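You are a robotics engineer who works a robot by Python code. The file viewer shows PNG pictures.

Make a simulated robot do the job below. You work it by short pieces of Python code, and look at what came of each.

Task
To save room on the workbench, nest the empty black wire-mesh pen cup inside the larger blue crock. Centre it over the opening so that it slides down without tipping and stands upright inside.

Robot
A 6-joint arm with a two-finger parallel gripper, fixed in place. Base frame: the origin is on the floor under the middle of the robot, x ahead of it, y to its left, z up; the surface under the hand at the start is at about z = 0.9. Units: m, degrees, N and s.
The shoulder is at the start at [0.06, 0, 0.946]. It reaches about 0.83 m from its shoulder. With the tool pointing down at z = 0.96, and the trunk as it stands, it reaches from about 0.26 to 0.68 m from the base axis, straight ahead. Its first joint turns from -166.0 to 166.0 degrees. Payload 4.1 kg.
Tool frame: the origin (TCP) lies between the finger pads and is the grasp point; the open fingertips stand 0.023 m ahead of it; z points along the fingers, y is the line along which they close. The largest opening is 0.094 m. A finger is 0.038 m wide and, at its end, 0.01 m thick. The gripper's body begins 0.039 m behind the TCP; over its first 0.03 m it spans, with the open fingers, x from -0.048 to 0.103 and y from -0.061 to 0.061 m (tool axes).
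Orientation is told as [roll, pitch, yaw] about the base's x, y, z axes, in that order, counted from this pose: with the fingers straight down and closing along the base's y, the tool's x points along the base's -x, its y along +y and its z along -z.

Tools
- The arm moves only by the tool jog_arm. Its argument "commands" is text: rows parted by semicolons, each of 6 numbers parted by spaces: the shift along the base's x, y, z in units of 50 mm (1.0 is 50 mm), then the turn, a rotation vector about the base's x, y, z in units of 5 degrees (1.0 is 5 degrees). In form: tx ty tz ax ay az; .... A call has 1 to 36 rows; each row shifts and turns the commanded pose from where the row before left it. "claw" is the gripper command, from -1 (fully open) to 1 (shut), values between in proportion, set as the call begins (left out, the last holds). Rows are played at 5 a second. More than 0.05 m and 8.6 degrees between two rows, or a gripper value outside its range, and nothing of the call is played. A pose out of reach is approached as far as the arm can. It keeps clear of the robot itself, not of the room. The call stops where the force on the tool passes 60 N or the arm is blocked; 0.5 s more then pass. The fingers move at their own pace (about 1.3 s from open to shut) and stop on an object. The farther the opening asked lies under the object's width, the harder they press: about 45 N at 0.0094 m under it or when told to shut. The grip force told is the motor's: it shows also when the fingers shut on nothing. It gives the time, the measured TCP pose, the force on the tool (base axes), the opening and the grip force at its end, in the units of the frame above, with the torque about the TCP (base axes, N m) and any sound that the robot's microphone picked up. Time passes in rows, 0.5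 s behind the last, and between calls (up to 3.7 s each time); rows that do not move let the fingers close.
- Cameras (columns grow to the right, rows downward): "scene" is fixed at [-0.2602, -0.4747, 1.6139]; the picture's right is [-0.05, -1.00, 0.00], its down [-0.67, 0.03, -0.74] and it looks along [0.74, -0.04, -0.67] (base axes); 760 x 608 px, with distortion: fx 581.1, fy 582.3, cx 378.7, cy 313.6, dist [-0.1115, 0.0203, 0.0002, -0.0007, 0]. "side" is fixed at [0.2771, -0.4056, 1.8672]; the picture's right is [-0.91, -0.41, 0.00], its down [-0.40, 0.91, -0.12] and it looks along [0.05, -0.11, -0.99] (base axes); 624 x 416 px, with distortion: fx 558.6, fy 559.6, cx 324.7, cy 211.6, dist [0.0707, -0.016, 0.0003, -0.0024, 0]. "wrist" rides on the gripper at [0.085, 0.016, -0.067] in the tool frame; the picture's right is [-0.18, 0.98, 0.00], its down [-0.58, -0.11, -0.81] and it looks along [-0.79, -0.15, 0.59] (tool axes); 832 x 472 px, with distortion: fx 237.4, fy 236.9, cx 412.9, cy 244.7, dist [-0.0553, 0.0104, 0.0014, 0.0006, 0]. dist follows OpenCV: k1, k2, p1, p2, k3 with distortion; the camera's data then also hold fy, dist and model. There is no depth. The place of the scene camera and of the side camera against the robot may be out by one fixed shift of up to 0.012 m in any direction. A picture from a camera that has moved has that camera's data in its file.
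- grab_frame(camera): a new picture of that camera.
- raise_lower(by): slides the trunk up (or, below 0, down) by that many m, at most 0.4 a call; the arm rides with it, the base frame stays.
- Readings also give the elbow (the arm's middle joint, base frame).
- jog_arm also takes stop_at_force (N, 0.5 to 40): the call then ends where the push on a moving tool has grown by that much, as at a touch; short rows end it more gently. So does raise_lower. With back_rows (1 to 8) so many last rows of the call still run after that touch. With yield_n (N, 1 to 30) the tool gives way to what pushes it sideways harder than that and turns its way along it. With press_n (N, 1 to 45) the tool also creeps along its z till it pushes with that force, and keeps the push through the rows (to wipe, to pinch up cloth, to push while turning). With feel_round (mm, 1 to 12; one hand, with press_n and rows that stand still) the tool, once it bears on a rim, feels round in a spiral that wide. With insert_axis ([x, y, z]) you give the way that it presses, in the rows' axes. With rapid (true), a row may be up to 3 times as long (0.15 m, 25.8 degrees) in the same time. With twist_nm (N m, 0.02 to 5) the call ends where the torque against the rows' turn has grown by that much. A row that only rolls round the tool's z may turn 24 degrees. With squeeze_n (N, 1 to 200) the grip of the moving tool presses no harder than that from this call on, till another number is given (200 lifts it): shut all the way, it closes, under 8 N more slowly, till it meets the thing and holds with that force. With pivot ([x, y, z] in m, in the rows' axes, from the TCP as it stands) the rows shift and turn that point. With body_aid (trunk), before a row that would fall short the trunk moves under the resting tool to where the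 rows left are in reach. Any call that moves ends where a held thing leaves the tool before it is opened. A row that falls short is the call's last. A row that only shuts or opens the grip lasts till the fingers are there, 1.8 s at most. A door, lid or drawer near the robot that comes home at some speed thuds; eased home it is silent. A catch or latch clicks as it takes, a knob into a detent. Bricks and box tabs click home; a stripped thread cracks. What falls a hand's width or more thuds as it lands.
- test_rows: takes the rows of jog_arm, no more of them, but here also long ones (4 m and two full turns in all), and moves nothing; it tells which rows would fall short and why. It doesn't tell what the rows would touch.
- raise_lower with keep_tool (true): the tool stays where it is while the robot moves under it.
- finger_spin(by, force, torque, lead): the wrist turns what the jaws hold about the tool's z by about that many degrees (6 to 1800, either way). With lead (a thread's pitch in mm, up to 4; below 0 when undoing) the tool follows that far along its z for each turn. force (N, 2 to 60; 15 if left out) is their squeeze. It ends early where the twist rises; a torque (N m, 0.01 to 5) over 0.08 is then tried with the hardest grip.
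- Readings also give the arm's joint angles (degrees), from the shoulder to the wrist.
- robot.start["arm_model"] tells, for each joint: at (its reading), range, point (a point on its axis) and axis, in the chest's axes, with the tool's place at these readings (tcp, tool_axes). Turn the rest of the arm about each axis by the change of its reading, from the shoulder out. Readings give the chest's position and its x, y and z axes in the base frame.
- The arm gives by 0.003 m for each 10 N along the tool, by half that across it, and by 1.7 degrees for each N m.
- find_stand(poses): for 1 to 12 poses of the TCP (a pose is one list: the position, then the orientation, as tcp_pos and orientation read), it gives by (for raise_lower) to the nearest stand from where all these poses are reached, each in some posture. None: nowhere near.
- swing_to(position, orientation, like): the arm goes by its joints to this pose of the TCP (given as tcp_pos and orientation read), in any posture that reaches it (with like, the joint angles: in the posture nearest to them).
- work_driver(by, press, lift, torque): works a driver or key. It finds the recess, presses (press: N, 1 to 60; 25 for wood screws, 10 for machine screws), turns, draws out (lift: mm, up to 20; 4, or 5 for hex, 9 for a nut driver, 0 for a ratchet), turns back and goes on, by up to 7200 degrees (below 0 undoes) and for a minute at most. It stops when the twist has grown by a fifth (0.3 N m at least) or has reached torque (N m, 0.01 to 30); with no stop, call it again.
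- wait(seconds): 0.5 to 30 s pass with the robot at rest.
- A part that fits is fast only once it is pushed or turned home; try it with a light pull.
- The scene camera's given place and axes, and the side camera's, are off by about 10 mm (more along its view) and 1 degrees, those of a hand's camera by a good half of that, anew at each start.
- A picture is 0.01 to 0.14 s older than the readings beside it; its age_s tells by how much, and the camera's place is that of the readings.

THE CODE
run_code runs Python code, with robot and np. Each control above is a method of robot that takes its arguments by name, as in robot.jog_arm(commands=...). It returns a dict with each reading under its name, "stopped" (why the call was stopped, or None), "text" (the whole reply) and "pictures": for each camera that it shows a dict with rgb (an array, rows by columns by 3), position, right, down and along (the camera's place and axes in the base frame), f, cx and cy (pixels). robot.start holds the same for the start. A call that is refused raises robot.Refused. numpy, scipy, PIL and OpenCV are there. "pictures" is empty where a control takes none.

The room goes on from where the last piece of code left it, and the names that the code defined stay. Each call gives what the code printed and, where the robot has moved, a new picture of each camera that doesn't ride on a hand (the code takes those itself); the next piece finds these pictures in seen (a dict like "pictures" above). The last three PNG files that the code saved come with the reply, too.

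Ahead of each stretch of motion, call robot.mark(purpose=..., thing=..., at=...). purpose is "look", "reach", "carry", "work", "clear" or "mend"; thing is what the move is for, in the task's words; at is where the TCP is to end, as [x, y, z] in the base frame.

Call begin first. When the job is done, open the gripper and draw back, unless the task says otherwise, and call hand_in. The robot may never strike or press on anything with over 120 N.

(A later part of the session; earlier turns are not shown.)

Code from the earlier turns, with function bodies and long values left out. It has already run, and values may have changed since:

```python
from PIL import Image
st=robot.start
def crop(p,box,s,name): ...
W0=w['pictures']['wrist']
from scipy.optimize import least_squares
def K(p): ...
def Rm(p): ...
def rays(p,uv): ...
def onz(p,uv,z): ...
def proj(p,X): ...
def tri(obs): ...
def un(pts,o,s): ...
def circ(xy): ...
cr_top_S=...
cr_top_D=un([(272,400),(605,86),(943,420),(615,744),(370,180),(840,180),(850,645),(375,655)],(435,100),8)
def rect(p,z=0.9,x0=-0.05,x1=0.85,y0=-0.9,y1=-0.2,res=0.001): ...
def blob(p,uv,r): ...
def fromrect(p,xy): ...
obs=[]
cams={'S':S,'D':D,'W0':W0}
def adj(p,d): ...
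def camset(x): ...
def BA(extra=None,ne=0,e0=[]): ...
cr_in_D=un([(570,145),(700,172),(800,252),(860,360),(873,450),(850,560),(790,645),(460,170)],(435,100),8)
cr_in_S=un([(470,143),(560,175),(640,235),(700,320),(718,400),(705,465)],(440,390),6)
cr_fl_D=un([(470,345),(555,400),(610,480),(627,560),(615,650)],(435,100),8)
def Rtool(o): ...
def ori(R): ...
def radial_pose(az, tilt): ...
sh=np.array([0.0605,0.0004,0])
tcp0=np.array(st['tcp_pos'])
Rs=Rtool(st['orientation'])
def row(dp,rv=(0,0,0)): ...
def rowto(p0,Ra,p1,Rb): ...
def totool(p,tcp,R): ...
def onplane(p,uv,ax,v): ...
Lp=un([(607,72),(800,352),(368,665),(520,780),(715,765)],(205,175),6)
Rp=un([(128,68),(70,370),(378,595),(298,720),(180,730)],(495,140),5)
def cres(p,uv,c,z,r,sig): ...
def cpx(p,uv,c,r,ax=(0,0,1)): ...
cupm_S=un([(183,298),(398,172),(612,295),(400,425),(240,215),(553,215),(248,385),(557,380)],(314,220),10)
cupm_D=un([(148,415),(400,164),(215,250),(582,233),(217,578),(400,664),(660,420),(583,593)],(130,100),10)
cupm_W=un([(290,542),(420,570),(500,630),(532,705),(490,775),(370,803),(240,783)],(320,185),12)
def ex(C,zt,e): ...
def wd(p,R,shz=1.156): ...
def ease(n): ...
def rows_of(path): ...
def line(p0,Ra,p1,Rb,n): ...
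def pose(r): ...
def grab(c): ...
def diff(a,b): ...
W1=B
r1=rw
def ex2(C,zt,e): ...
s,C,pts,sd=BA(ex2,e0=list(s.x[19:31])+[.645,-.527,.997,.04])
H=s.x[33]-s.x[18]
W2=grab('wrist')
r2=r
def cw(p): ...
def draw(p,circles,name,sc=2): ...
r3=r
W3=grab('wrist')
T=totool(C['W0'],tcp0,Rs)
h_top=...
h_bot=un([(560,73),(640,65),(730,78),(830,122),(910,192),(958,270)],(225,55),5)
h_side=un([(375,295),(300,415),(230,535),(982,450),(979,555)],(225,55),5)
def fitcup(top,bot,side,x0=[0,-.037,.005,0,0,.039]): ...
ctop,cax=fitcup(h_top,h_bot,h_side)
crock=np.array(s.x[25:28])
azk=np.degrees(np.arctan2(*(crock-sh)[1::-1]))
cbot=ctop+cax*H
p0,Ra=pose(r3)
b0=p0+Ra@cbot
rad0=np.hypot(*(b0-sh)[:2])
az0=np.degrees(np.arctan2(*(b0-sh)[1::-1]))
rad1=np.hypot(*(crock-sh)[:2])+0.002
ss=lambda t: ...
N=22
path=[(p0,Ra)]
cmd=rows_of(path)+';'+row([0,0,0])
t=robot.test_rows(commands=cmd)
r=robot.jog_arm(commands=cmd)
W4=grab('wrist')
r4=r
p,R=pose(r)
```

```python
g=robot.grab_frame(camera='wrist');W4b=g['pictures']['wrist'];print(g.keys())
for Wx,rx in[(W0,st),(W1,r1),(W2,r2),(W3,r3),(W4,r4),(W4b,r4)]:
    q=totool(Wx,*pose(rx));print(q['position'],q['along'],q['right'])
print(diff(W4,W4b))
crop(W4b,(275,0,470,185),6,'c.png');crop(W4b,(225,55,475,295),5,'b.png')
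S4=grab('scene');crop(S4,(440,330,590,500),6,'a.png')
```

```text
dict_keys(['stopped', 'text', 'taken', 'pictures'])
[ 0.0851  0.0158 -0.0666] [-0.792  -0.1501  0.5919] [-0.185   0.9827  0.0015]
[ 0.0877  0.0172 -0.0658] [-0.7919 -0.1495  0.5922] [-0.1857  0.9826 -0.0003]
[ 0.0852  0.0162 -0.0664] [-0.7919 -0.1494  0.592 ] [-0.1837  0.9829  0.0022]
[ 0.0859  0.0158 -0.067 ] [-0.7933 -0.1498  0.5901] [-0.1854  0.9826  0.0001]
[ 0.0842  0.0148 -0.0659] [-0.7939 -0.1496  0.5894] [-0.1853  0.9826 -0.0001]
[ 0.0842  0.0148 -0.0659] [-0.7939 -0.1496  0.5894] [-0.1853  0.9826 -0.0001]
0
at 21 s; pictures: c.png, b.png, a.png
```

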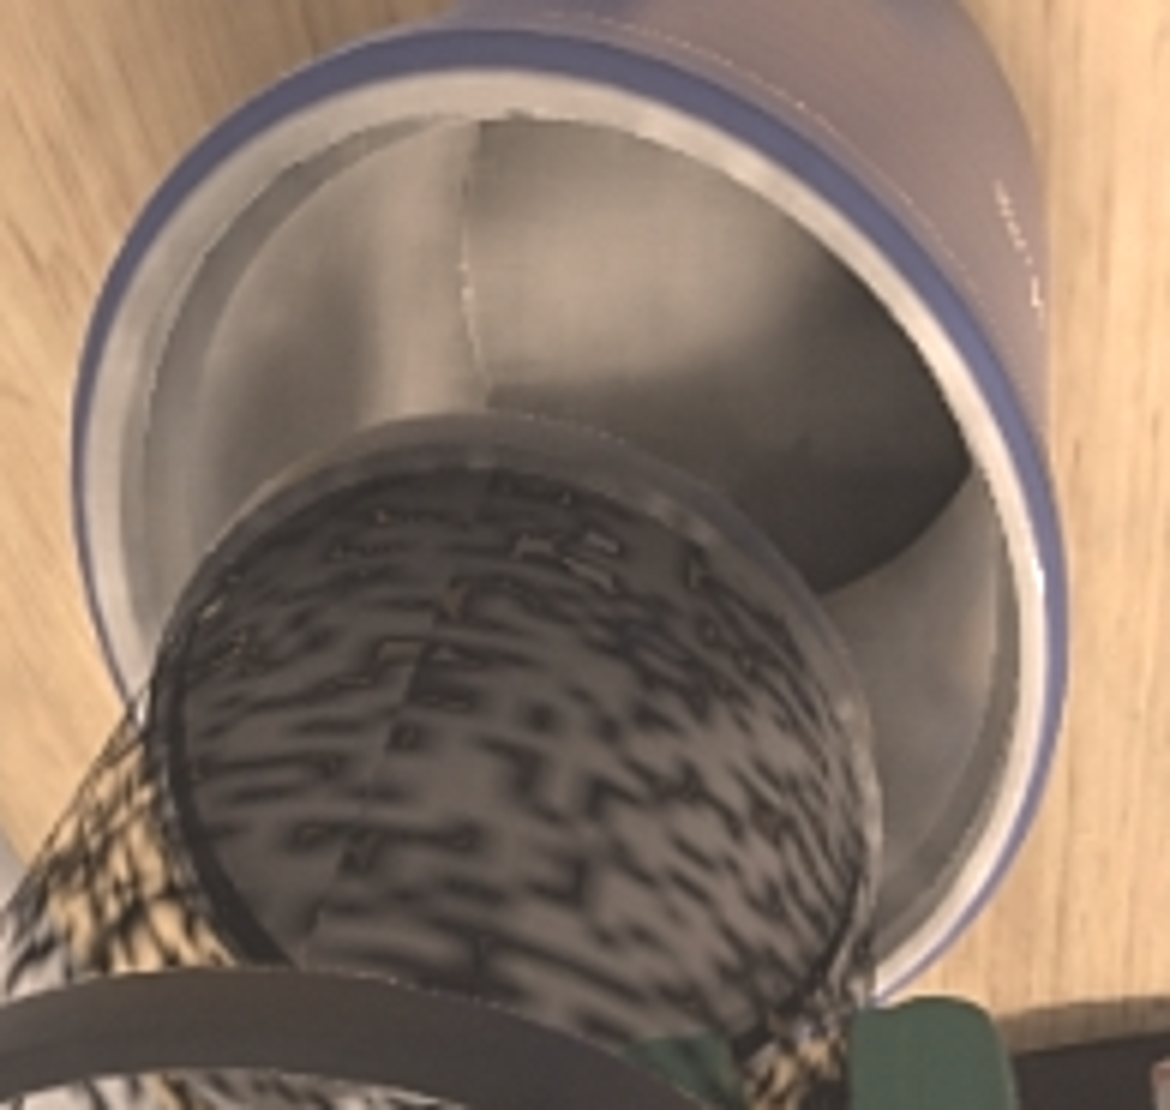

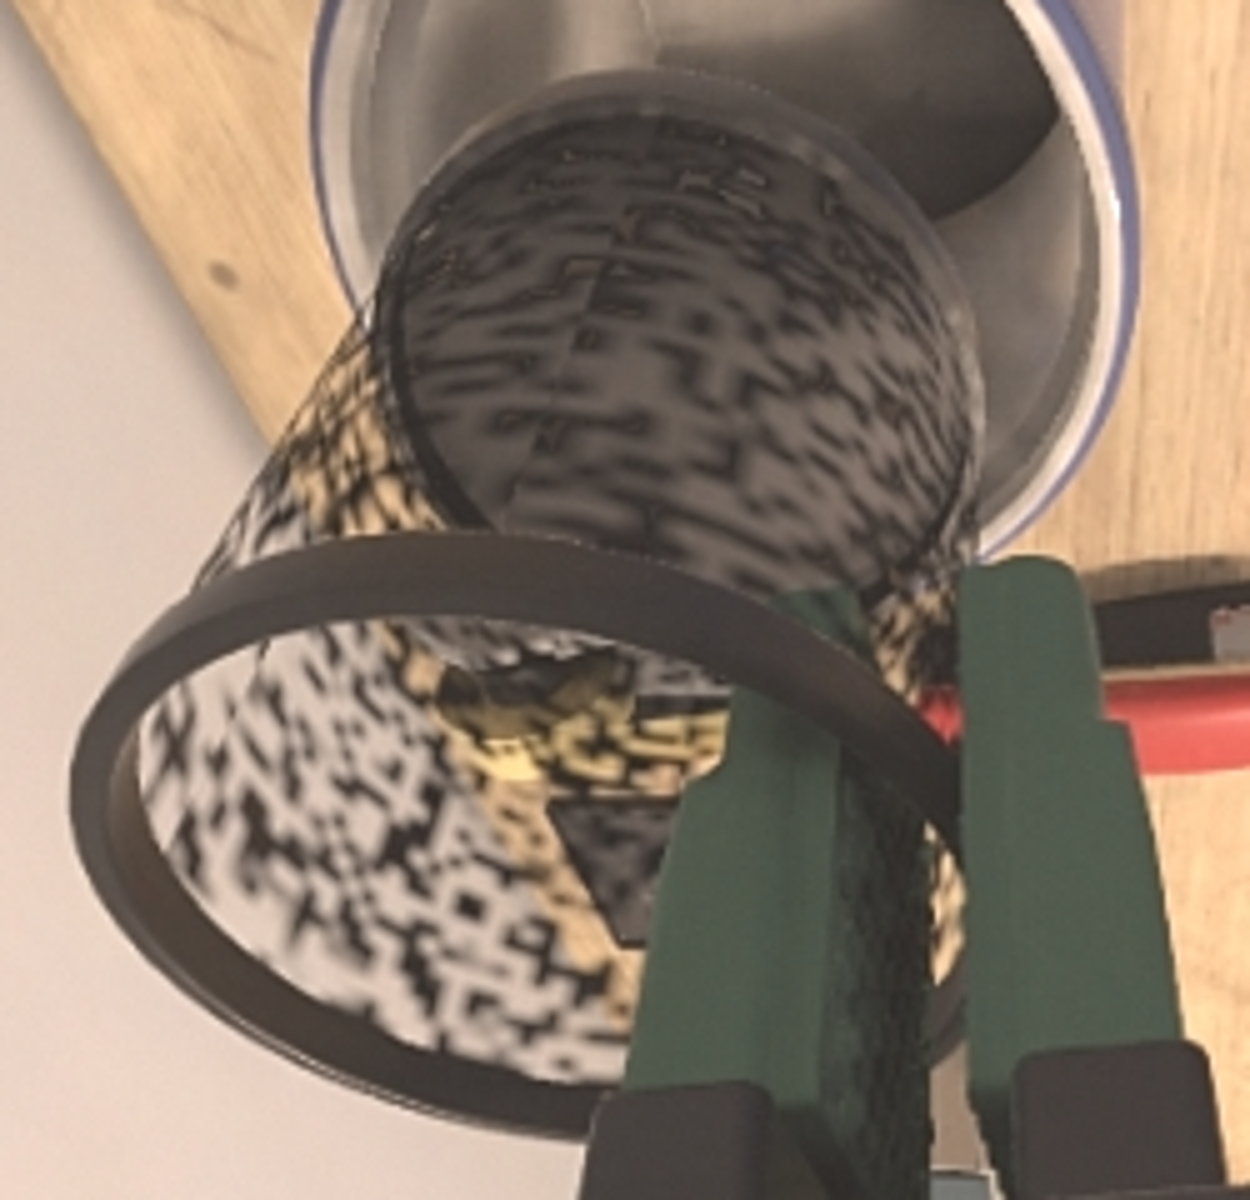

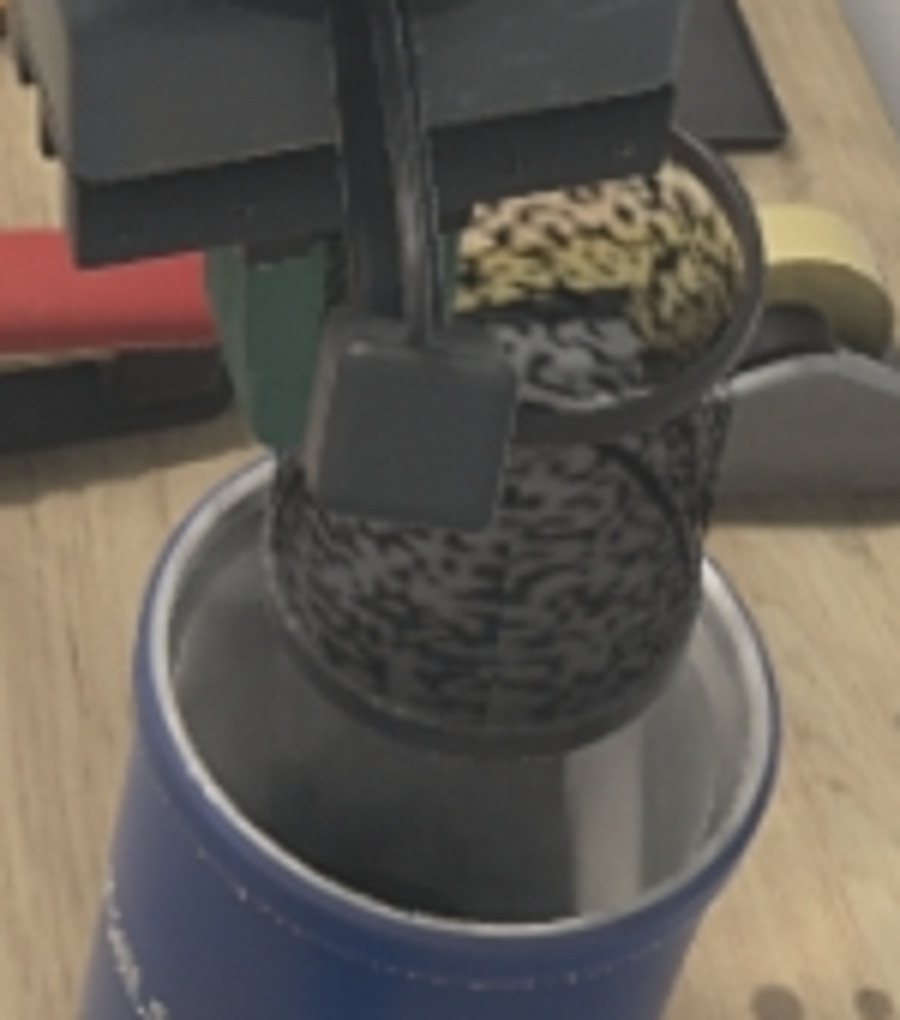

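```python
cams['W4']=W4b
for k,xy in dict(k6=(1006,117),k5=(1228,114),k4=(1326,173),k2=(1402,242),k3=(1301,292),k10=(1016,311),k7=(1187,408),k14=(1258,406),k11=(509,91),c1=(1071,466),c2=(1144,466),c3=(1105,528),c0=(1044,527)).items():
    u=un([xy],(0,0),2)[0]
    if k[0]=='k': u=blob(W4b,u,6 if k in('k6','k5','k4','k2','k11','k3') else 3)
    print(k,np.round(u-proj(cw(W4b),[*pts[k],.9003])[0],1));obs.append(('W4',k,u))
k_top_W=un([(86,480),(110,330),(190,195),(330,95),(480,67),(620,90),(760,160),(900,283),(1000,440),(1046,620),(1025,770),(960,915),(895,985),(105,630)],(275,0),6)
k_lip_W=un([(520,118),(640,140),(760,200),(860,285),(950,420),(1010,570),(1015,700),(975,830),(900,940),(148,440),(170,300),(250,195),(380,128)],(275,0),6)
k_in_W=un([(200,430),(215,330),(265,235),(340,170),(995,640),(975,760),(925,850)],(275,0),6)
k_fl_W=un([(468,170),(465,280),(487,385),(830,592),(900,555),(955,490)],(275,0),6)
def ex3(C,zt,e):
    kx,ky,kz,kr,kiz,kir=e[6:12];fz,fr,lr=e[16:19]
    return np.concatenate([ex2(C,zt,e[:16]),cpx(C['W4'],k_top_W,[kx,ky,kz],kr)/.6,cpx(C['W4'],k_in_W,[kx,ky,kiz],kir)/1.,cpx(C['W4'],k_lip_W,[kx,ky,kz-.004],lr)/1.,
      cpx(C['W4'],k_fl_W,[kx,ky,fz],fr)/1.,cpx(C['D'],cr_fl_D,[kx,ky,fz],fr)/.7,e[19:37]/np.tile([.001]*3+[.002]*3,3)])
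def camset(x):
    o={c:adj(p,x[0:6] if c[0]=='S' else x[6:12] if c[0]=='D' else x[12:18]) for c,p in cams.items()}
    o['W0t']=o['W0']
    for i,c in enumerate(['W0','W1','W4']): o[c]=adj(o[c],x[38+6*i:44+6*i])
    return o
def ex(C,zt,e):
    w,ztop,cx,cy,cz,cr,kx,ky,kz,kr,kiz,kir=e
    T=totool(C['W0t'],tcp0,Rs);r=[]
    for pp,y in[(Lp,-.047),(Rp,.047)]:
        r.append(((proj(T,[[w,y,.0228],[-w,y,.0228],[w,y,ztop]])-pp[:3])/0.8).ravel())
    for c,a in[('S',cupm_S),('D',cupm_D),('W0',cupm_W)]: r.append(cpx(C[c],a,[cx,cy,cz],cr)/.6)
    for c,a,b in[('S',cr_top_S,cr_in_S),('D',cr_top_D,cr_in_D)]:
        r.append(cpx(C[c],a,[kx,ky,kz],kr)/.6);r.append(cpx(C[c],b,[kx,ky,kiz],kir)/.6)
    return np.concatenate(r)
s_old=s
s,C,pts,sd=BA(ex3,e0=list(s.x[19:35])+[.915,.05,.056]+[0]*18)
print(s.x[:19],'\n',s.x[19:38],'\n',sd[19:38],'\n',s.x[38:56],np.sqrt(np.mean(s.fun**2)),np.abs(s.fun).max())
T=totool(C['W0t'],tcp0,Rs);print(T['position'])
ctop,cax=fitcup(h_top,h_bot,h_side);cbot=ctop+cax*H
# tool pose implied by the adjusted camera
Ri=Rm(C['W4']).T@Rm(T);pi=C['W4']['position']-Ri@T['position'];print(pi,ori(Ri),pose(r4)[0])
crock=np.array(s.x[25:28]);p,R=pose(r4);print('crock',crock,'via tool',p+R@(Ri.T@(crock-pi)))
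q=dict(C['S']);q['rgb']=S4['rgb'];draw(q,[(p+R@ctop,.039,R@cax),(p+R@cbot,.04,R@cax),(crock,s.x[28])],'t.jpg',6)
Image.open('t.jpg').crop((440*6,330*6,590*6,500*6)).save('a.png')
```

```text
k6 [-3.9  0.5]
k5 [-4.1  0.6]
k4 [-4.2  0.2]
k2 [-3.8  0.1]
k3 [-3.5  0.1]
k10 [-2.8  0.2]
k7 [-2.6 -0.2]
k14 [-2.8 -0.1]
k11 [-2.2  1. ]
c1 [-2.   0.2]
c2 [-2.5 -0. ]
c3 [-1.7  0.3]
c0 [-1.4  0.4]
[ 0.0108  0.0072 -0.0052 -0.0058 -0.0055  0.013  -0.0108  0.0035  0.0118  0.0071  0.0051  0.0096 -0.0002  0.0007  0.008   0.0013 -0.0044  0.0015  0.8994] 
 [ 0.0177 -0.0277  0.5956 -0.4865  0.9933  0.0392  0.1199 -0.6696  1.0607  0.0595  1.045   0.0534  0.6469 -0.5247  0.9959  0.0398  0.9134  0.0521  0.0557] 
 [0.0003 0.0004 0.0015 0.0011 0.0012 0.0002 0.001  0.0016 0.001  0.0003 0.0013 0.0004 0.0016 0.0012 0.0011 0.0005 0.0057 0.0017 0.0004] 
 [ 0.0003 -0.0001 -0.0004 -0.0005  0.0011 -0.0003 -0.0007  0.0002  0.0003  0.0035 -0.0008  0.0009  0.0015  0.0005 -0.0007 -0.001  -0.0007 -0.001 ] 0.5905075317021863 2.290730019950203
[ 0.0784  0.0143 -0.0625]
top [-0.     -0.0349  0.0002] bot [ 0.0009 -0.0344  0.0958] tilt [0.5517 0.2578] rwall 0.03848501468690752 res [ 2.1  1.  -1.  -0.9 -0.8 -0.4  0.6  1.4 -0.9 -2.3 -1.3  0.4  2.  -1.2 -0.2  0.3  0.2  0.1  0.4 -0.2 -0.2 -0.6  1.2 -0.3]
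[ 0.1177 -0.6236  1.1781] [-5.9589 -0.0501  4.9988] [ 0.1168 -0.6243  1.1779]
crock [ 0.1199 -0.6696  1.0607] via tool [ 0.1187 -0.6707  1.0607]
at 21 s; pictures: a.png
```

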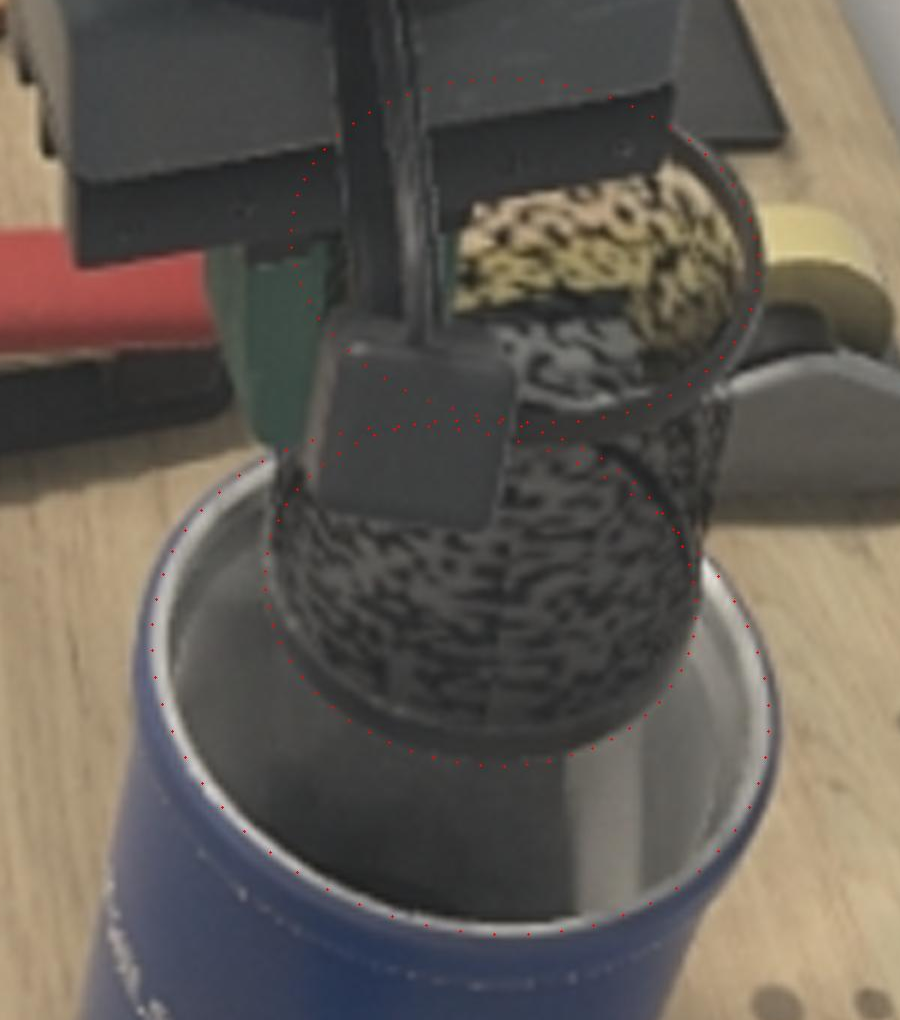

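```python
crock=np.array([0.1195,-0.6700,1.0607]);azk=np.degrees(np.arctan2(*(crock-sh)[1::-1]))
def kp(b,z,tilt):
    R,u=radial_pose(azk,tilt);p=crock-u*b;p[2]=z;return p,R
p0,Ra=pose(r4);p1,Rb=kp(0.0305,1.087,2.0);uk=radial_pose(azk,0)[1]
path=line(p0,Ra,p1,Rb,10)
for p,R in path: print(p,round(wd(p,R),4),'bottom off',((p+R@cbot-crock)@uk).round(4),(p+R@cbot)[2].round(3))
cmd=rows_of(path);t=robot.test_rows(commands=cmd);print(t['text'])
assert 'every row' in t['text'] and diff(W4b,grab('wrist'))<3000
robot.mark(purpose='carry',thing='black wire-mesh pen cup',at=[float(v) for v in kp(0.027,1.026,.6)[0]])
r=robot.jog_arm(commands=cmd);print(p1,r['text'])
W5=grab('wrist');r5=r;p,R=pose(r)
draw(cw(W5),[(crock,.0595),(crock-[0,0,.0157],.0534)],'w.png')
```

```text
[ 0.1168 -0.6243  1.1779] 0.6398 bottom off -0.0013 1.086
[ 0.1168 -0.6247  1.1754] 0.6398 bottom off -0.0011 1.084
[ 0.1168 -0.6259  1.1684] 0.6397 bottom off -0.0004 1.077
[ 0.1168 -0.6276  1.1583] 0.6399 bottom off 0.0006 1.066
[ 0.1168 -0.6297  1.1459] 0.6402 bottom off 0.0017 1.053
[ 0.1168 -0.632   1.1324] 0.6409 bottom off 0.003 1.039
[ 0.1168 -0.6342  1.119 ] 0.6419 bottom off 0.0043 1.025
[ 0.1168 -0.6363  1.1066] 0.643 bottom off 0.0054 1.013
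[ 0.1168 -0.638   1.0965] 0.6442 bottom off 0.0064 1.002
[ 0.1168 -0.6392  1.0895] 0.6451 bottom off 0.007 0.995
[ 0.1168 -0.6396  1.087 ] 0.6454 bottom off 0.0073 0.992
every row is in reach
[ 0.1168 -0.6396  1.087 ] time_s: 23.1
tcp_pos: [0.1173, -0.6403, 1.0865]
orientation: [-2.2, -0.6, 5.0]
contact_force: [1.1, 0.3, -0.8]
wrist_torque: [-0.01, 0.03, 0.0]
finger_gap: 0.008
grasp_force: 33.2
joint angles: [85.1, 63.9, 0.0, 31.7, 0.5, 82.2, -90.1]
elbow: [0.0839, -0.2947, 1.2582]
joints allow a turn about the tool's z of: [260.0, -80.0]
trunk travel left (down, up): [-0.586, 0.004]
chest position: [-0.0003, 0.0003, 1.1558]
chest axes: [[1.0, 0.0, 0.0], [0.0, 1.0, 0.0001], [0.0, -0.0001, 1.0]]
at 23 s; pictures: scene, side, w.png
```

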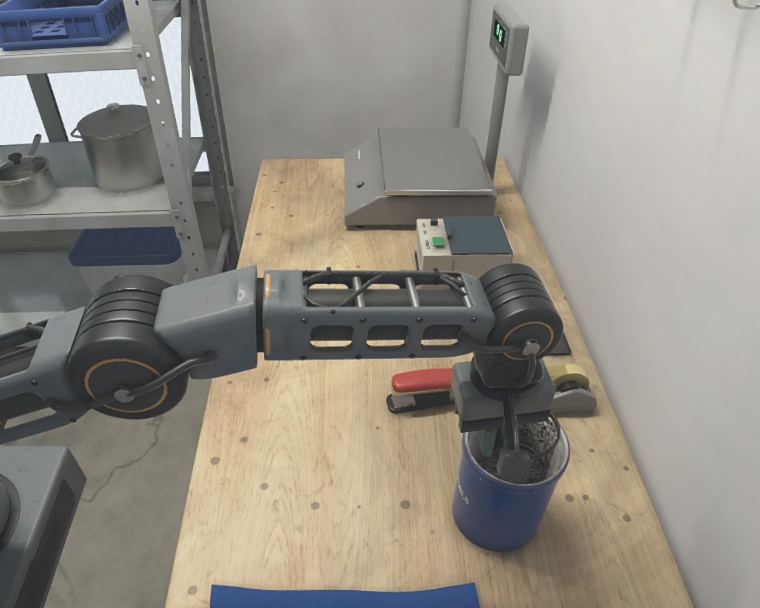

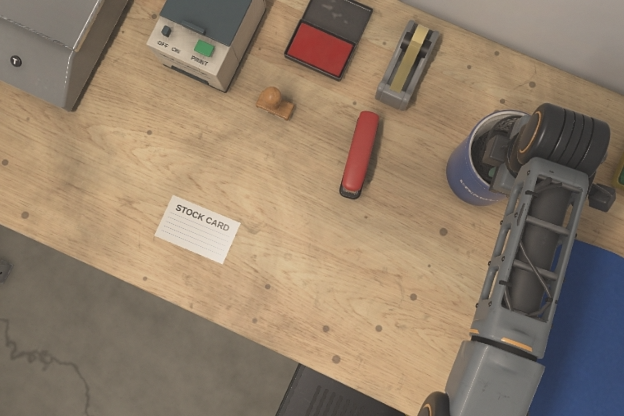

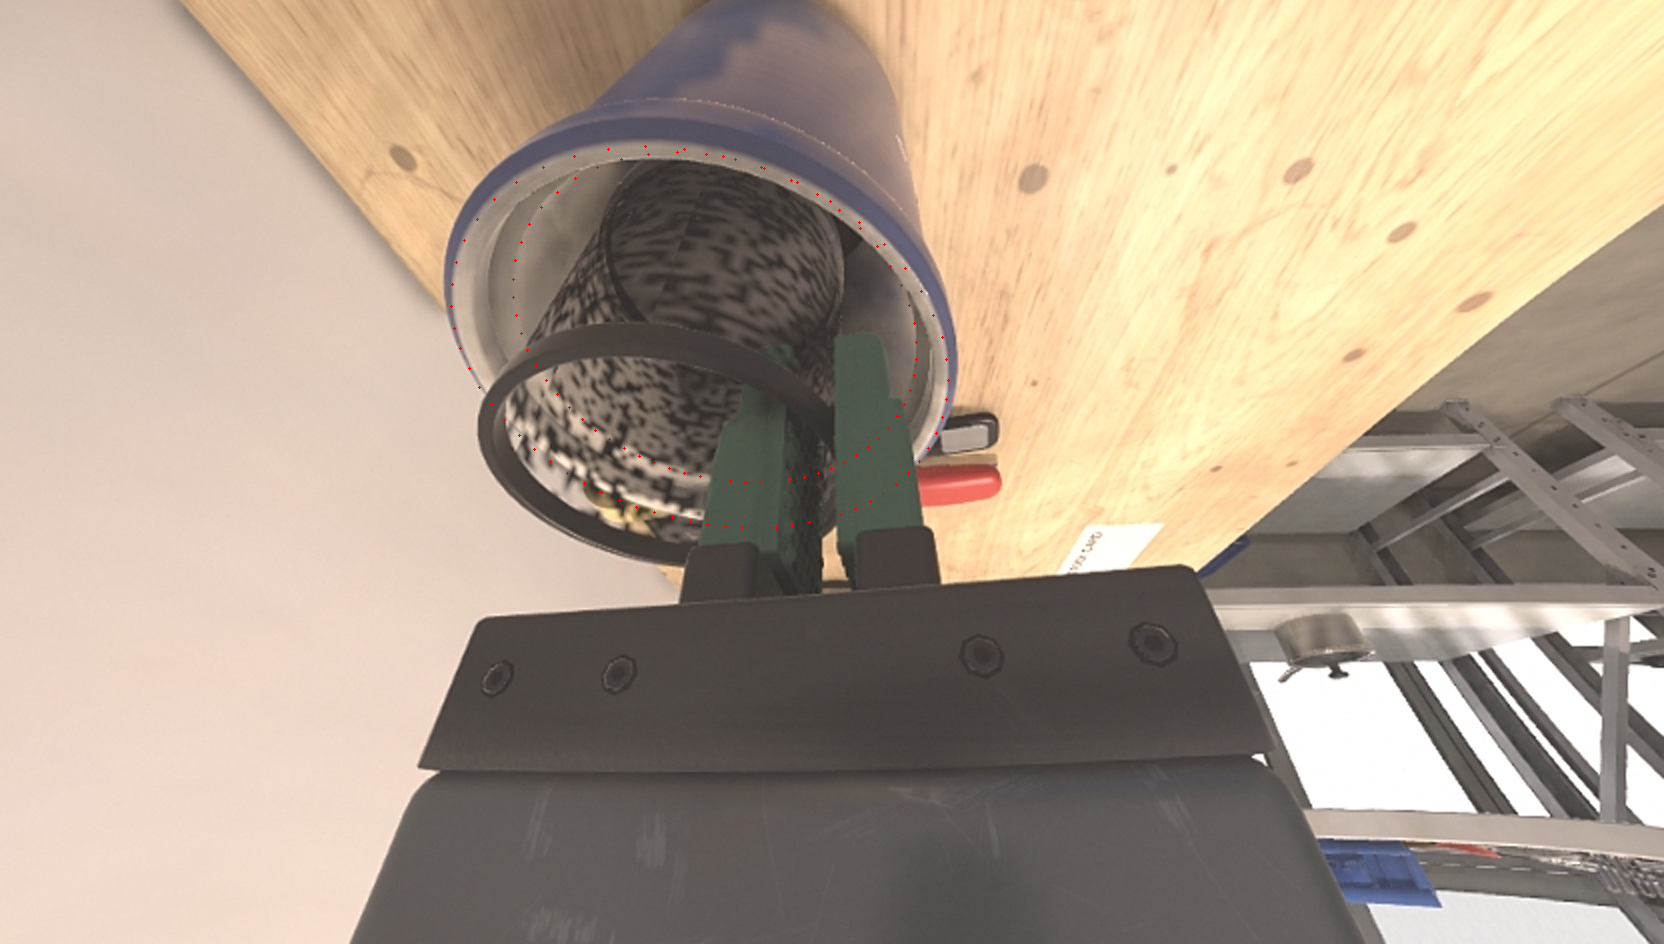

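```python
def rim_pts(Wx,c,ax,rr=.0595):
    e1=np.cross(ax,[0,1,0.01]);e1/=np.linalg.norm(e1);e2=np.cross(ax,e1);out=[]
    im=Wx['rgb'].astype('f4');from scipy.ndimage import map_coordinates as mc
    for t in np.linspace(0,2*np.pi,73)[:-1]:
        rs=np.linspace(rr-.004,rr+.005,60);q=proj(T,c+np.outer(rs,np.cos(t)*e1+np.sin(t)*e2))
        Rr=mc(im[:,:,0],[q[:,1],q[:,0]],order=1);Bb=mc(im[:,:,2],[q[:,1],q[:,0]],order=1)
        j=np.argmax(Bb-Rr)
        if (Bb-Rr)[j]<12 or j<5: continue
        i0=np.argmax(Rr[:j]);hi=Rr[i0];lo=Rr[j]
        if hi-lo<35: continue
        k=i0+np.argmax(Rr[i0:j+1]<(hi+lo)/2);out.append(q[k])
    return np.array(out)
def crock_in_tool(Wx,r):
    p,R=pose(r);c=R.T@(crock-p);ax=R.T@[0,0,-1.]
    for it in range(2):
        uv=rim_pts(Wx,c,ax);q=least_squares(lambda x:cpx(T,uv,x,.0595,ax),c,x_scale=.01,loss='soft_l1',f_scale=.5);c=q.x
    print(len(uv),'rms',np.sqrt(np.mean(q.fun**2)).round(2),'tool',c,'world',p+R@c)
    q=least_squares(lambda x:cpx(T,uv,x[:3],.0595,np.r_[x[3:],1]/np.linalg.norm(np.r_[x[3:],1])),np.r_[c,ax[:2]],x_scale=.01,loss='soft_l1',f_scale=.5)
    print(' free axis',q.x[:3],np.degrees(q.x[3:]),'read',np.degrees(ax[:2]),np.sqrt(np.mean(q.fun**2)).round(2),p+R@q.x[:3])
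    return c
W5=grab('wrist')
crock_in_tool(W4b,r4);c5=crock_in_tool(W5,r5)
q=cw(W5);Ri=Rm(q).T@Rm(T);print(q['position']-Ri@T['position'],ori(Ri))
```

```text
20 rms 0.1 tool [ 0.0022 -0.033   0.1191] world [ 0.1184 -0.6698  1.0629]
 free axis [ 0.0024 -0.0333  0.1139] [-3.8971  3.4455] read [-0.1     6.0885] 0.07 [ 0.1182 -0.6695  1.0682]
21 rms 0.25 tool [-0.0001 -0.0301  0.0268] world [ 0.1204 -0.6712  1.0609]
 free axis [-0.0001 -0.0301  0.0281] [1.8362 2.4173] read [0.6    2.1993] 0.24 [ 0.1204 -0.6713  1.0596]
[ 0.1156 -0.6388  1.086 ] [-2.0563 -0.54    5.0868]
at 23 s; pictures: none, as the robot has not moved
```

```python
p0,Ra=pose(r5);p1=p0+uk*0.0038+[0,0,-0.061];Rb=Rtool([-0.7,-0.4,5.0])
path=line(p0,Ra,p1,Rb,12);print([round(wd(*q),4) for q in path])
cmd=rows_of(path);t=robot.test_rows(commands=cmd);print(t['text'])
assert 'every row' in t['text']
robot.mark(purpose='carry',thing='black wire-mesh pen cup',at=[float(v) for v in p1])
r=robot.jog_arm(commands=cmd,stop_at_force=4);print(p1,r['text'])
W6=grab('wrist');r6=r
draw(cw(W6),[(crock,.0595)],'w.png')
S6=grab('scene');crop(S6,(430,390,580,560),6,'a.png')
```

```text
[np.float64(0.6454), np.float64(0.6454), np.float64(0.6453), np.float64(0.6452), np.float64(0.6451), np.float64(0.6451), np.float64(0.6452), np.float64(0.6454), np.float64(0.6457), np.float64(0.646), np.float64(0.6462), np.float64(0.6464), np.float64(0.6465)]
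every row is in reach
[ 0.1176 -0.6441  1.0255] time_s: 26.4
tcp_pos: [0.1163, -0.6445, 1.0269]
orientation: [-0.3, -0.2, 5.0]
contact_force: [0.1, -0.2, -0.8]
wrist_torque: [0.04, 0.0, 0.0]
finger_gap: 0.008
grasp_force: 33.1
joint angles: [85.0, 71.3, 0.0, 27.8, 0.2, 80.5, -90.0]
elbow: [0.0883, -0.3063, 1.222]
joints allow a turn about the tool's z of: [260.0, -80.0]
trunk travel left (down, up): [-0.586, 0.004]
chest position: [-0.0003, -0.0, 1.1558]
chest axes: [[1.0, 0.0, 0.0], [0.0, 1.0, 0.0004], [0.0, -0.0004, 1.0]]
at 26 s; pictures: scene, side, w.png, a.png
```

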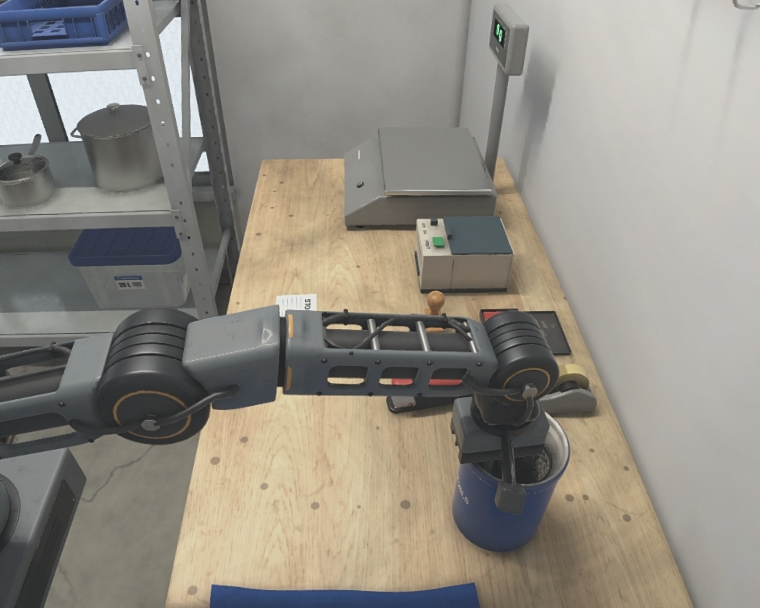

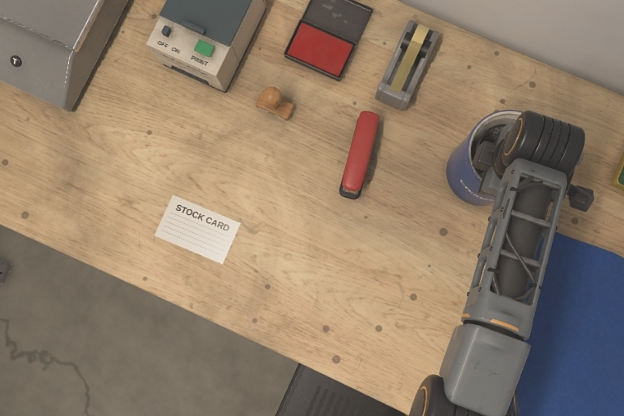

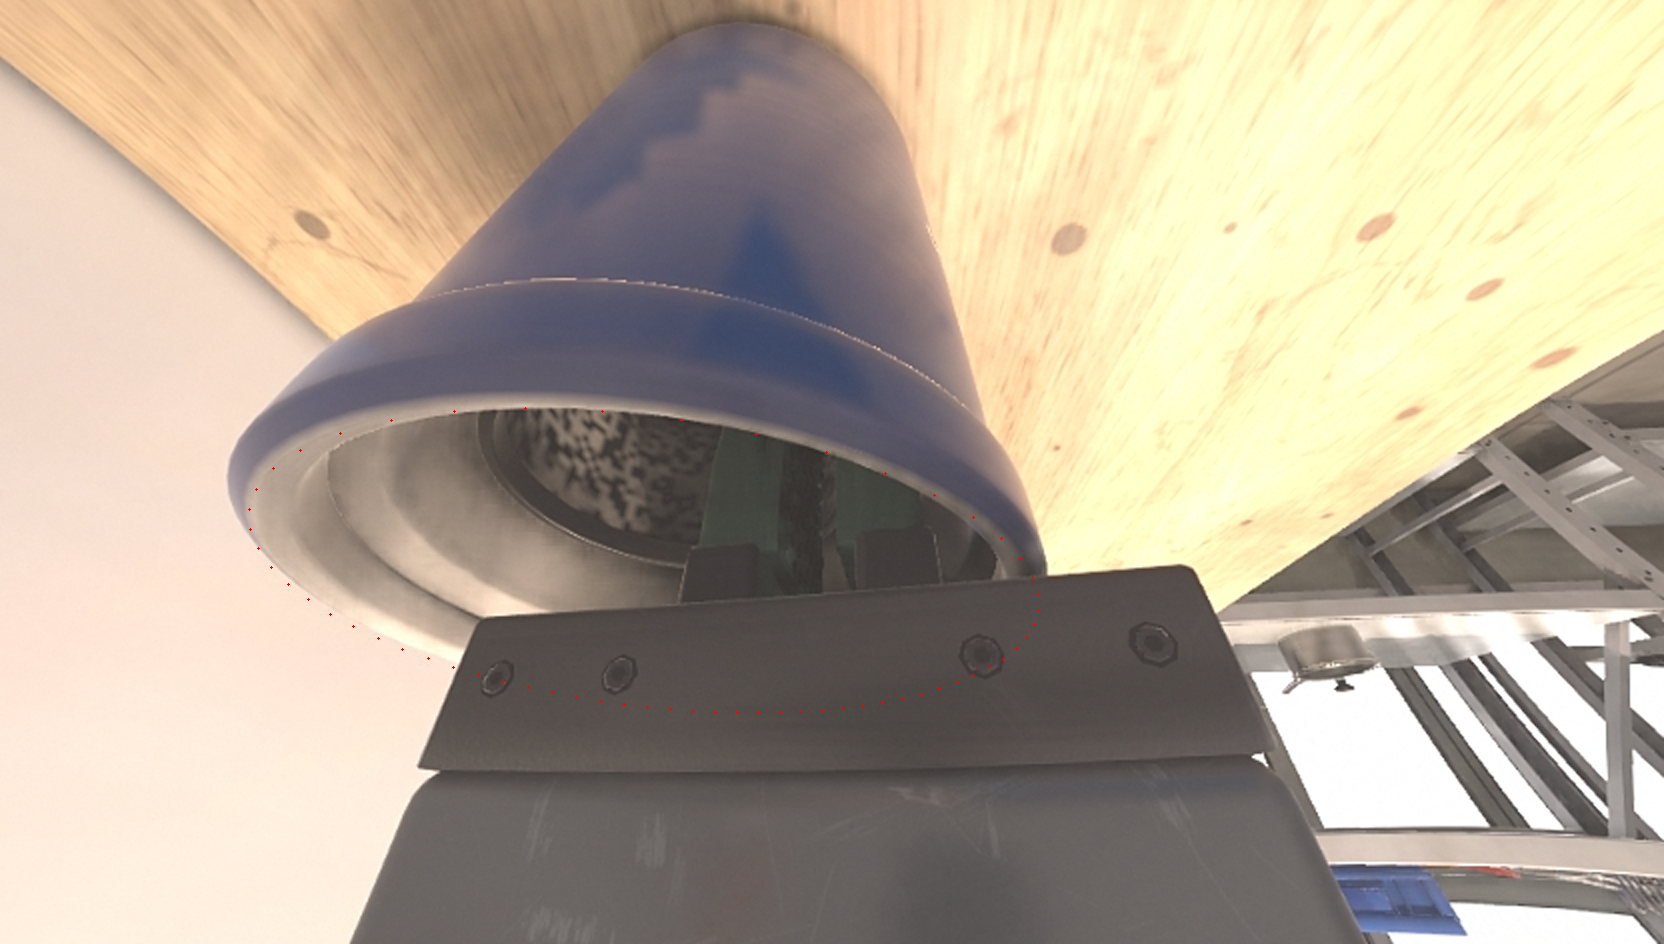

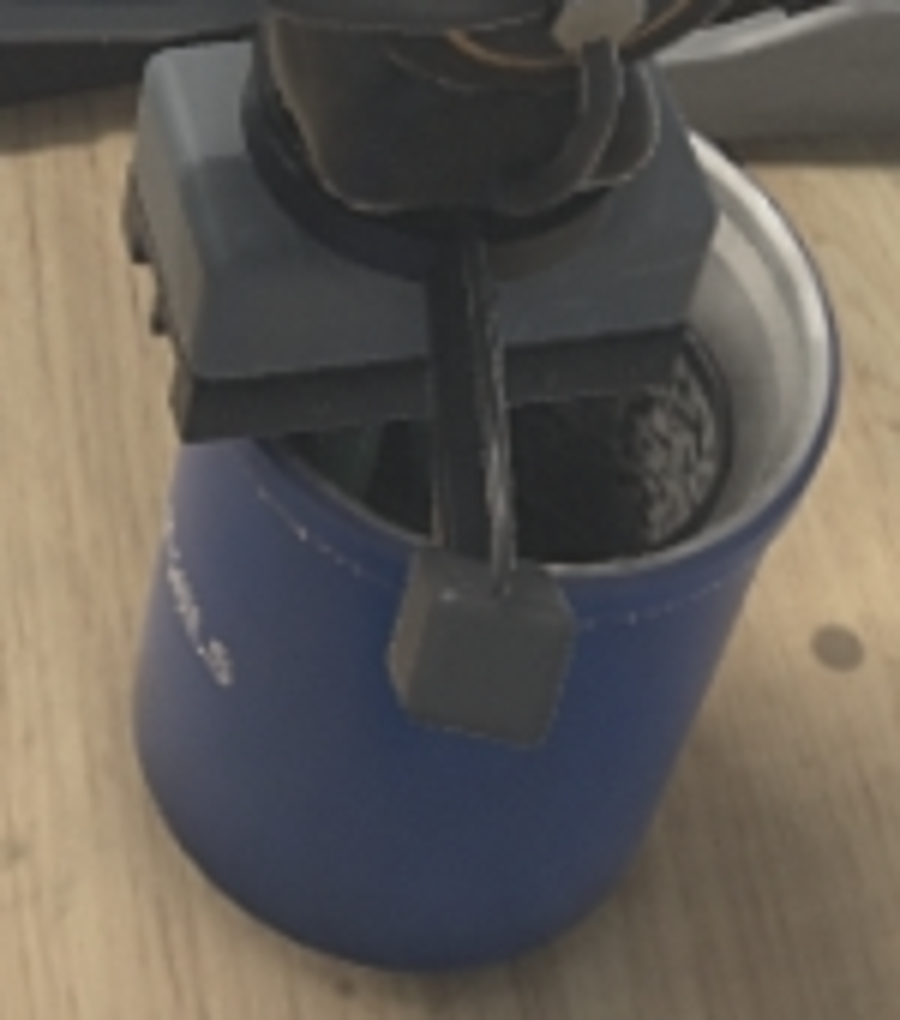

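```python
p0,Ra=pose(r6)
robot.mark(purpose='clear',thing='black wire-mesh pen cup',at=[float(v) for v in p0])
r=robot.jog_arm(commands=';'.join([row([0,0,0])]*3),claw=1-2*0.0145/0.094);print(r['text'])
W7=grab('wrist');r7=r
draw(cw(W7),[],'w.png')
S7=grab('scene');crop(S7,(430,390,580,560),6,'a.png')
```

```text
time_s: 27.3
tcp_pos: [0.1162, -0.6446, 1.0268]
orientation: [-0.4, -0.2, 5.0]
contact_force: [0.1, -0.3, -0.6]
mean force: [-0.43, -0.07, -0.09]
wrist_torque: [0.01, 0.02, 0.0]
finger_gap: 0.0148
grasp_force: 0.1
joint angles: [85.0, 71.7, 0.0, 27.2, 0.2, 80.7, -90.0]
elbow: [0.0879, -0.3063, 1.2203]
joints allow a turn about the tool's z of: [260.0, -80.0]
trunk travel left (down, up): [-0.586, 0.004]
chest position: [-0.0004, 0.0004, 1.1558]
chest axes: [[1.0, 0.0, 0.0], [0.0, 1.0, 0.0001], [0.0, -0.0001, 1.0]]
at 27 s; pictures: scene, side, w.png, a.png
```

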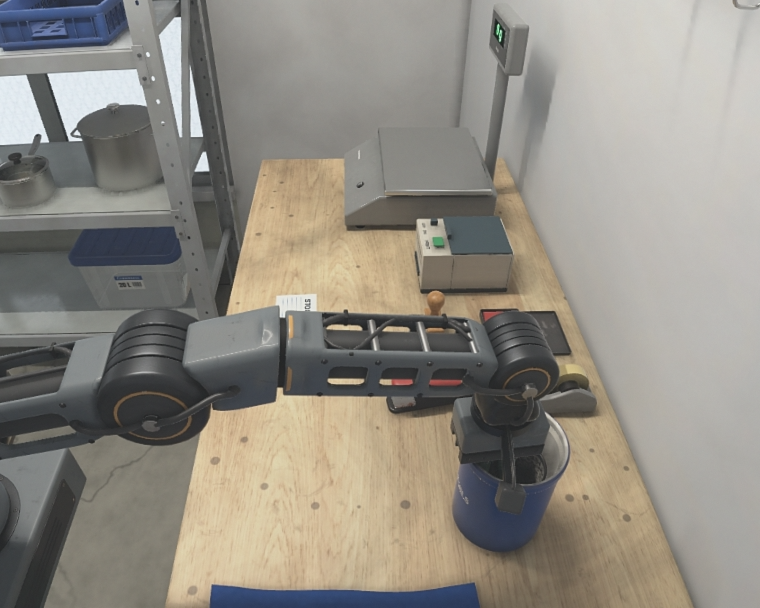

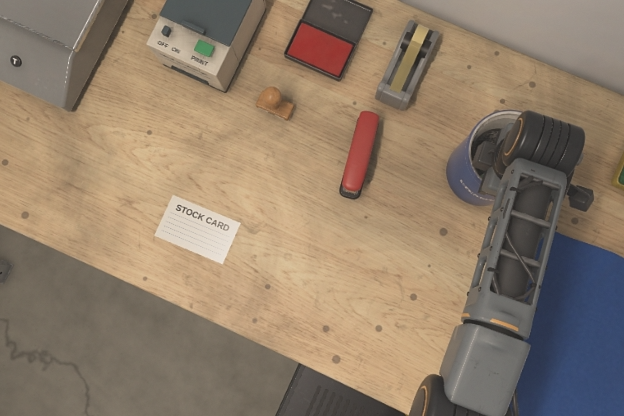

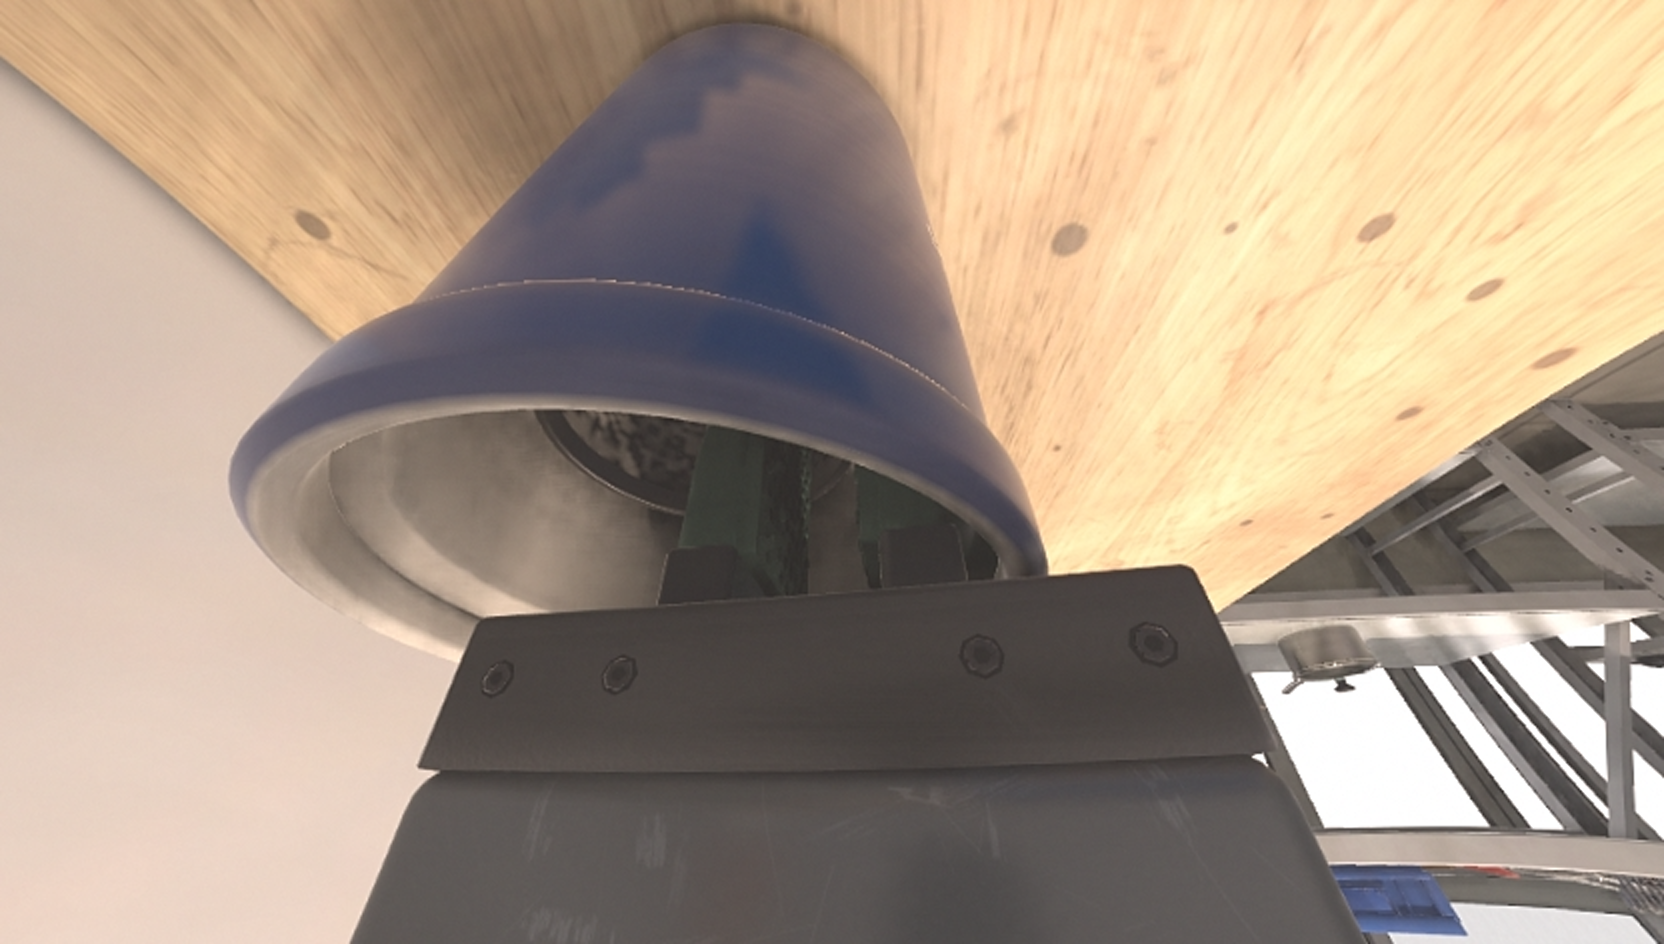

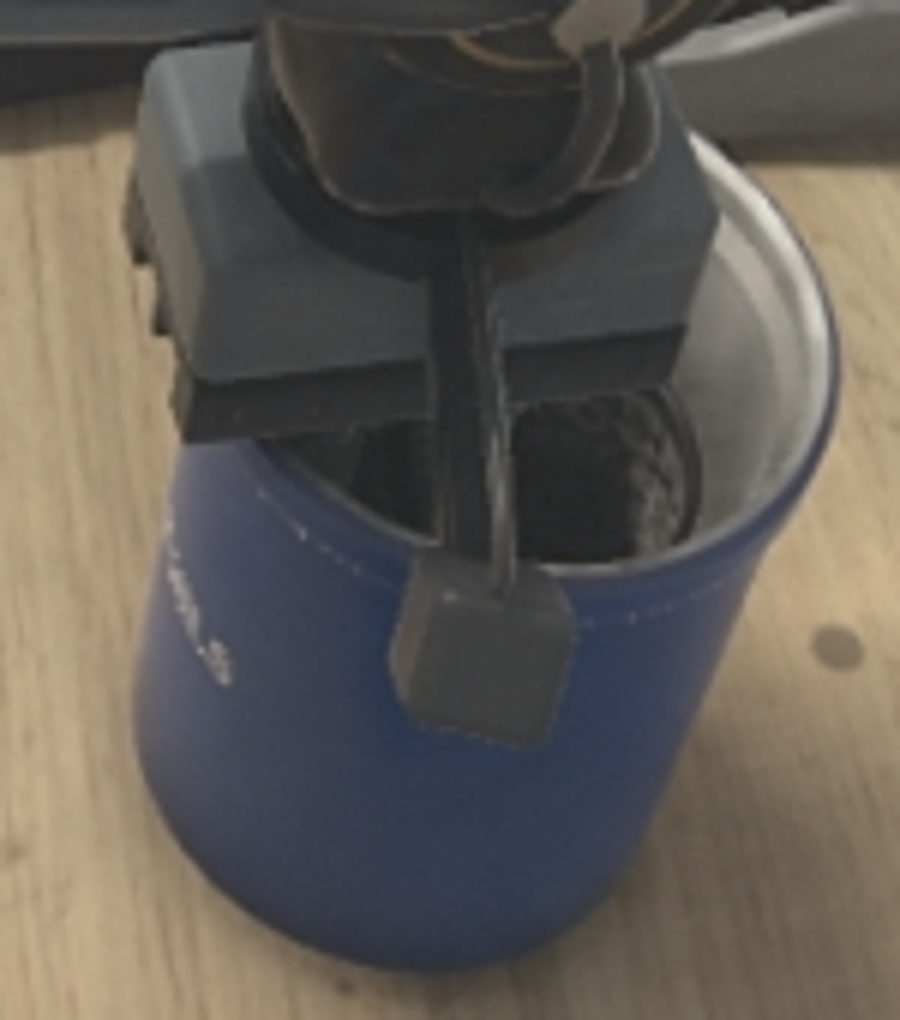

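```python
p0,Ra=pose(r7);p1=p0+[0,0,0.088];Rb=Rtool([-4.9,-0.2,5.0])
path=line(p0,Ra,p1,Rb,8);print([round(float(wd(*q)),4) for q in path])
p2=p1-uk*0.15+[0,0,0.085]
path2=line(p1,Rb,p2,Rb,8)
t=robot.test_rows(commands=rows_of(path)+';'+rows_of(path2));print(t['text'])
assert 'every row' in t['text']
robot.mark(purpose='clear',thing='black wire-mesh pen cup',at=[float(v) for v in p2])
r=robot.jog_arm(commands=rows_of(path));print(r['text'])
W8=grab('wrist');r8=r
if r['stopped'] is None and r['tcp_pos'][2]>1.105:
    r=robot.jog_arm(commands=rows_of(path2),claw=-1);print(r['text'])
draw(cw(W8),[],'w.png')
S9,D9=grab('scene'),grab('side');crop(S9,(440,390,580,560),6,'a.png');crop(D9,(435,100,565,215),8,'b.png')
```

```text
[0.6479, 0.6476, 0.6469, 0.6462, 0.6457, 0.6457, 0.646, 0.6464, 0.6466]
every row is in reach
time_s: 29.3
tcp_pos: [0.1177, -0.6437, 1.1133]
orientation: [-4.6, -0.3, 5.0]
contact_force: [-0.6, 0.5, -0.2]
wrist_torque: [0.01, 0.01, -0.03]
finger_gap: 0.0148
grasp_force: 0.2
joint angles: [85.0, 62.9, 0.0, 29.1, 0.2, 83.3, -89.9]
elbow: [0.0868, -0.2925, 1.2641]
joints allow a turn about the tool's z of: [260.0, -80.0]
trunk travel left (down, up): [-0.586, 0.004]
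chest position: [-0.0004, 0.0006, 1.1558]
chest axes: [[1.0, 0.0, 0.0001], [0.0, 1.0, -0.0001], [-0.0001, 0.0001, 1.0]]
time_s: 31.4
tcp_pos: [0.1042, -0.4959, 1.1976]
orientation: [-4.7, -0.3, 5.0]
contact_force: [-0.4, -0.1, 0.6]
wrist_torque: [-0.07, -0.03, -0.02]
finger_gap: 0.0936
grasp_force: 0.1
joint angles: [85.0, 21.5, 0.0, 84.5, 0.3, 69.2, -90.1]
elbow: [0.0736, -0.145, 1.436]
joints allow a turn about the tool's z of: [260.0, -80.0]
trunk travel left (down, up): [-0.586, 0.004]
chest position: [-0.0004, 0.0003, 1.1558]
chest axes: [[1.0, 0.0, 0.0], [0.0, 1.0, 0.0002], [0.0, -0.0002, 1.0]]
at 31 s; pictures: scene, side, w.png, a.png, b.png
```

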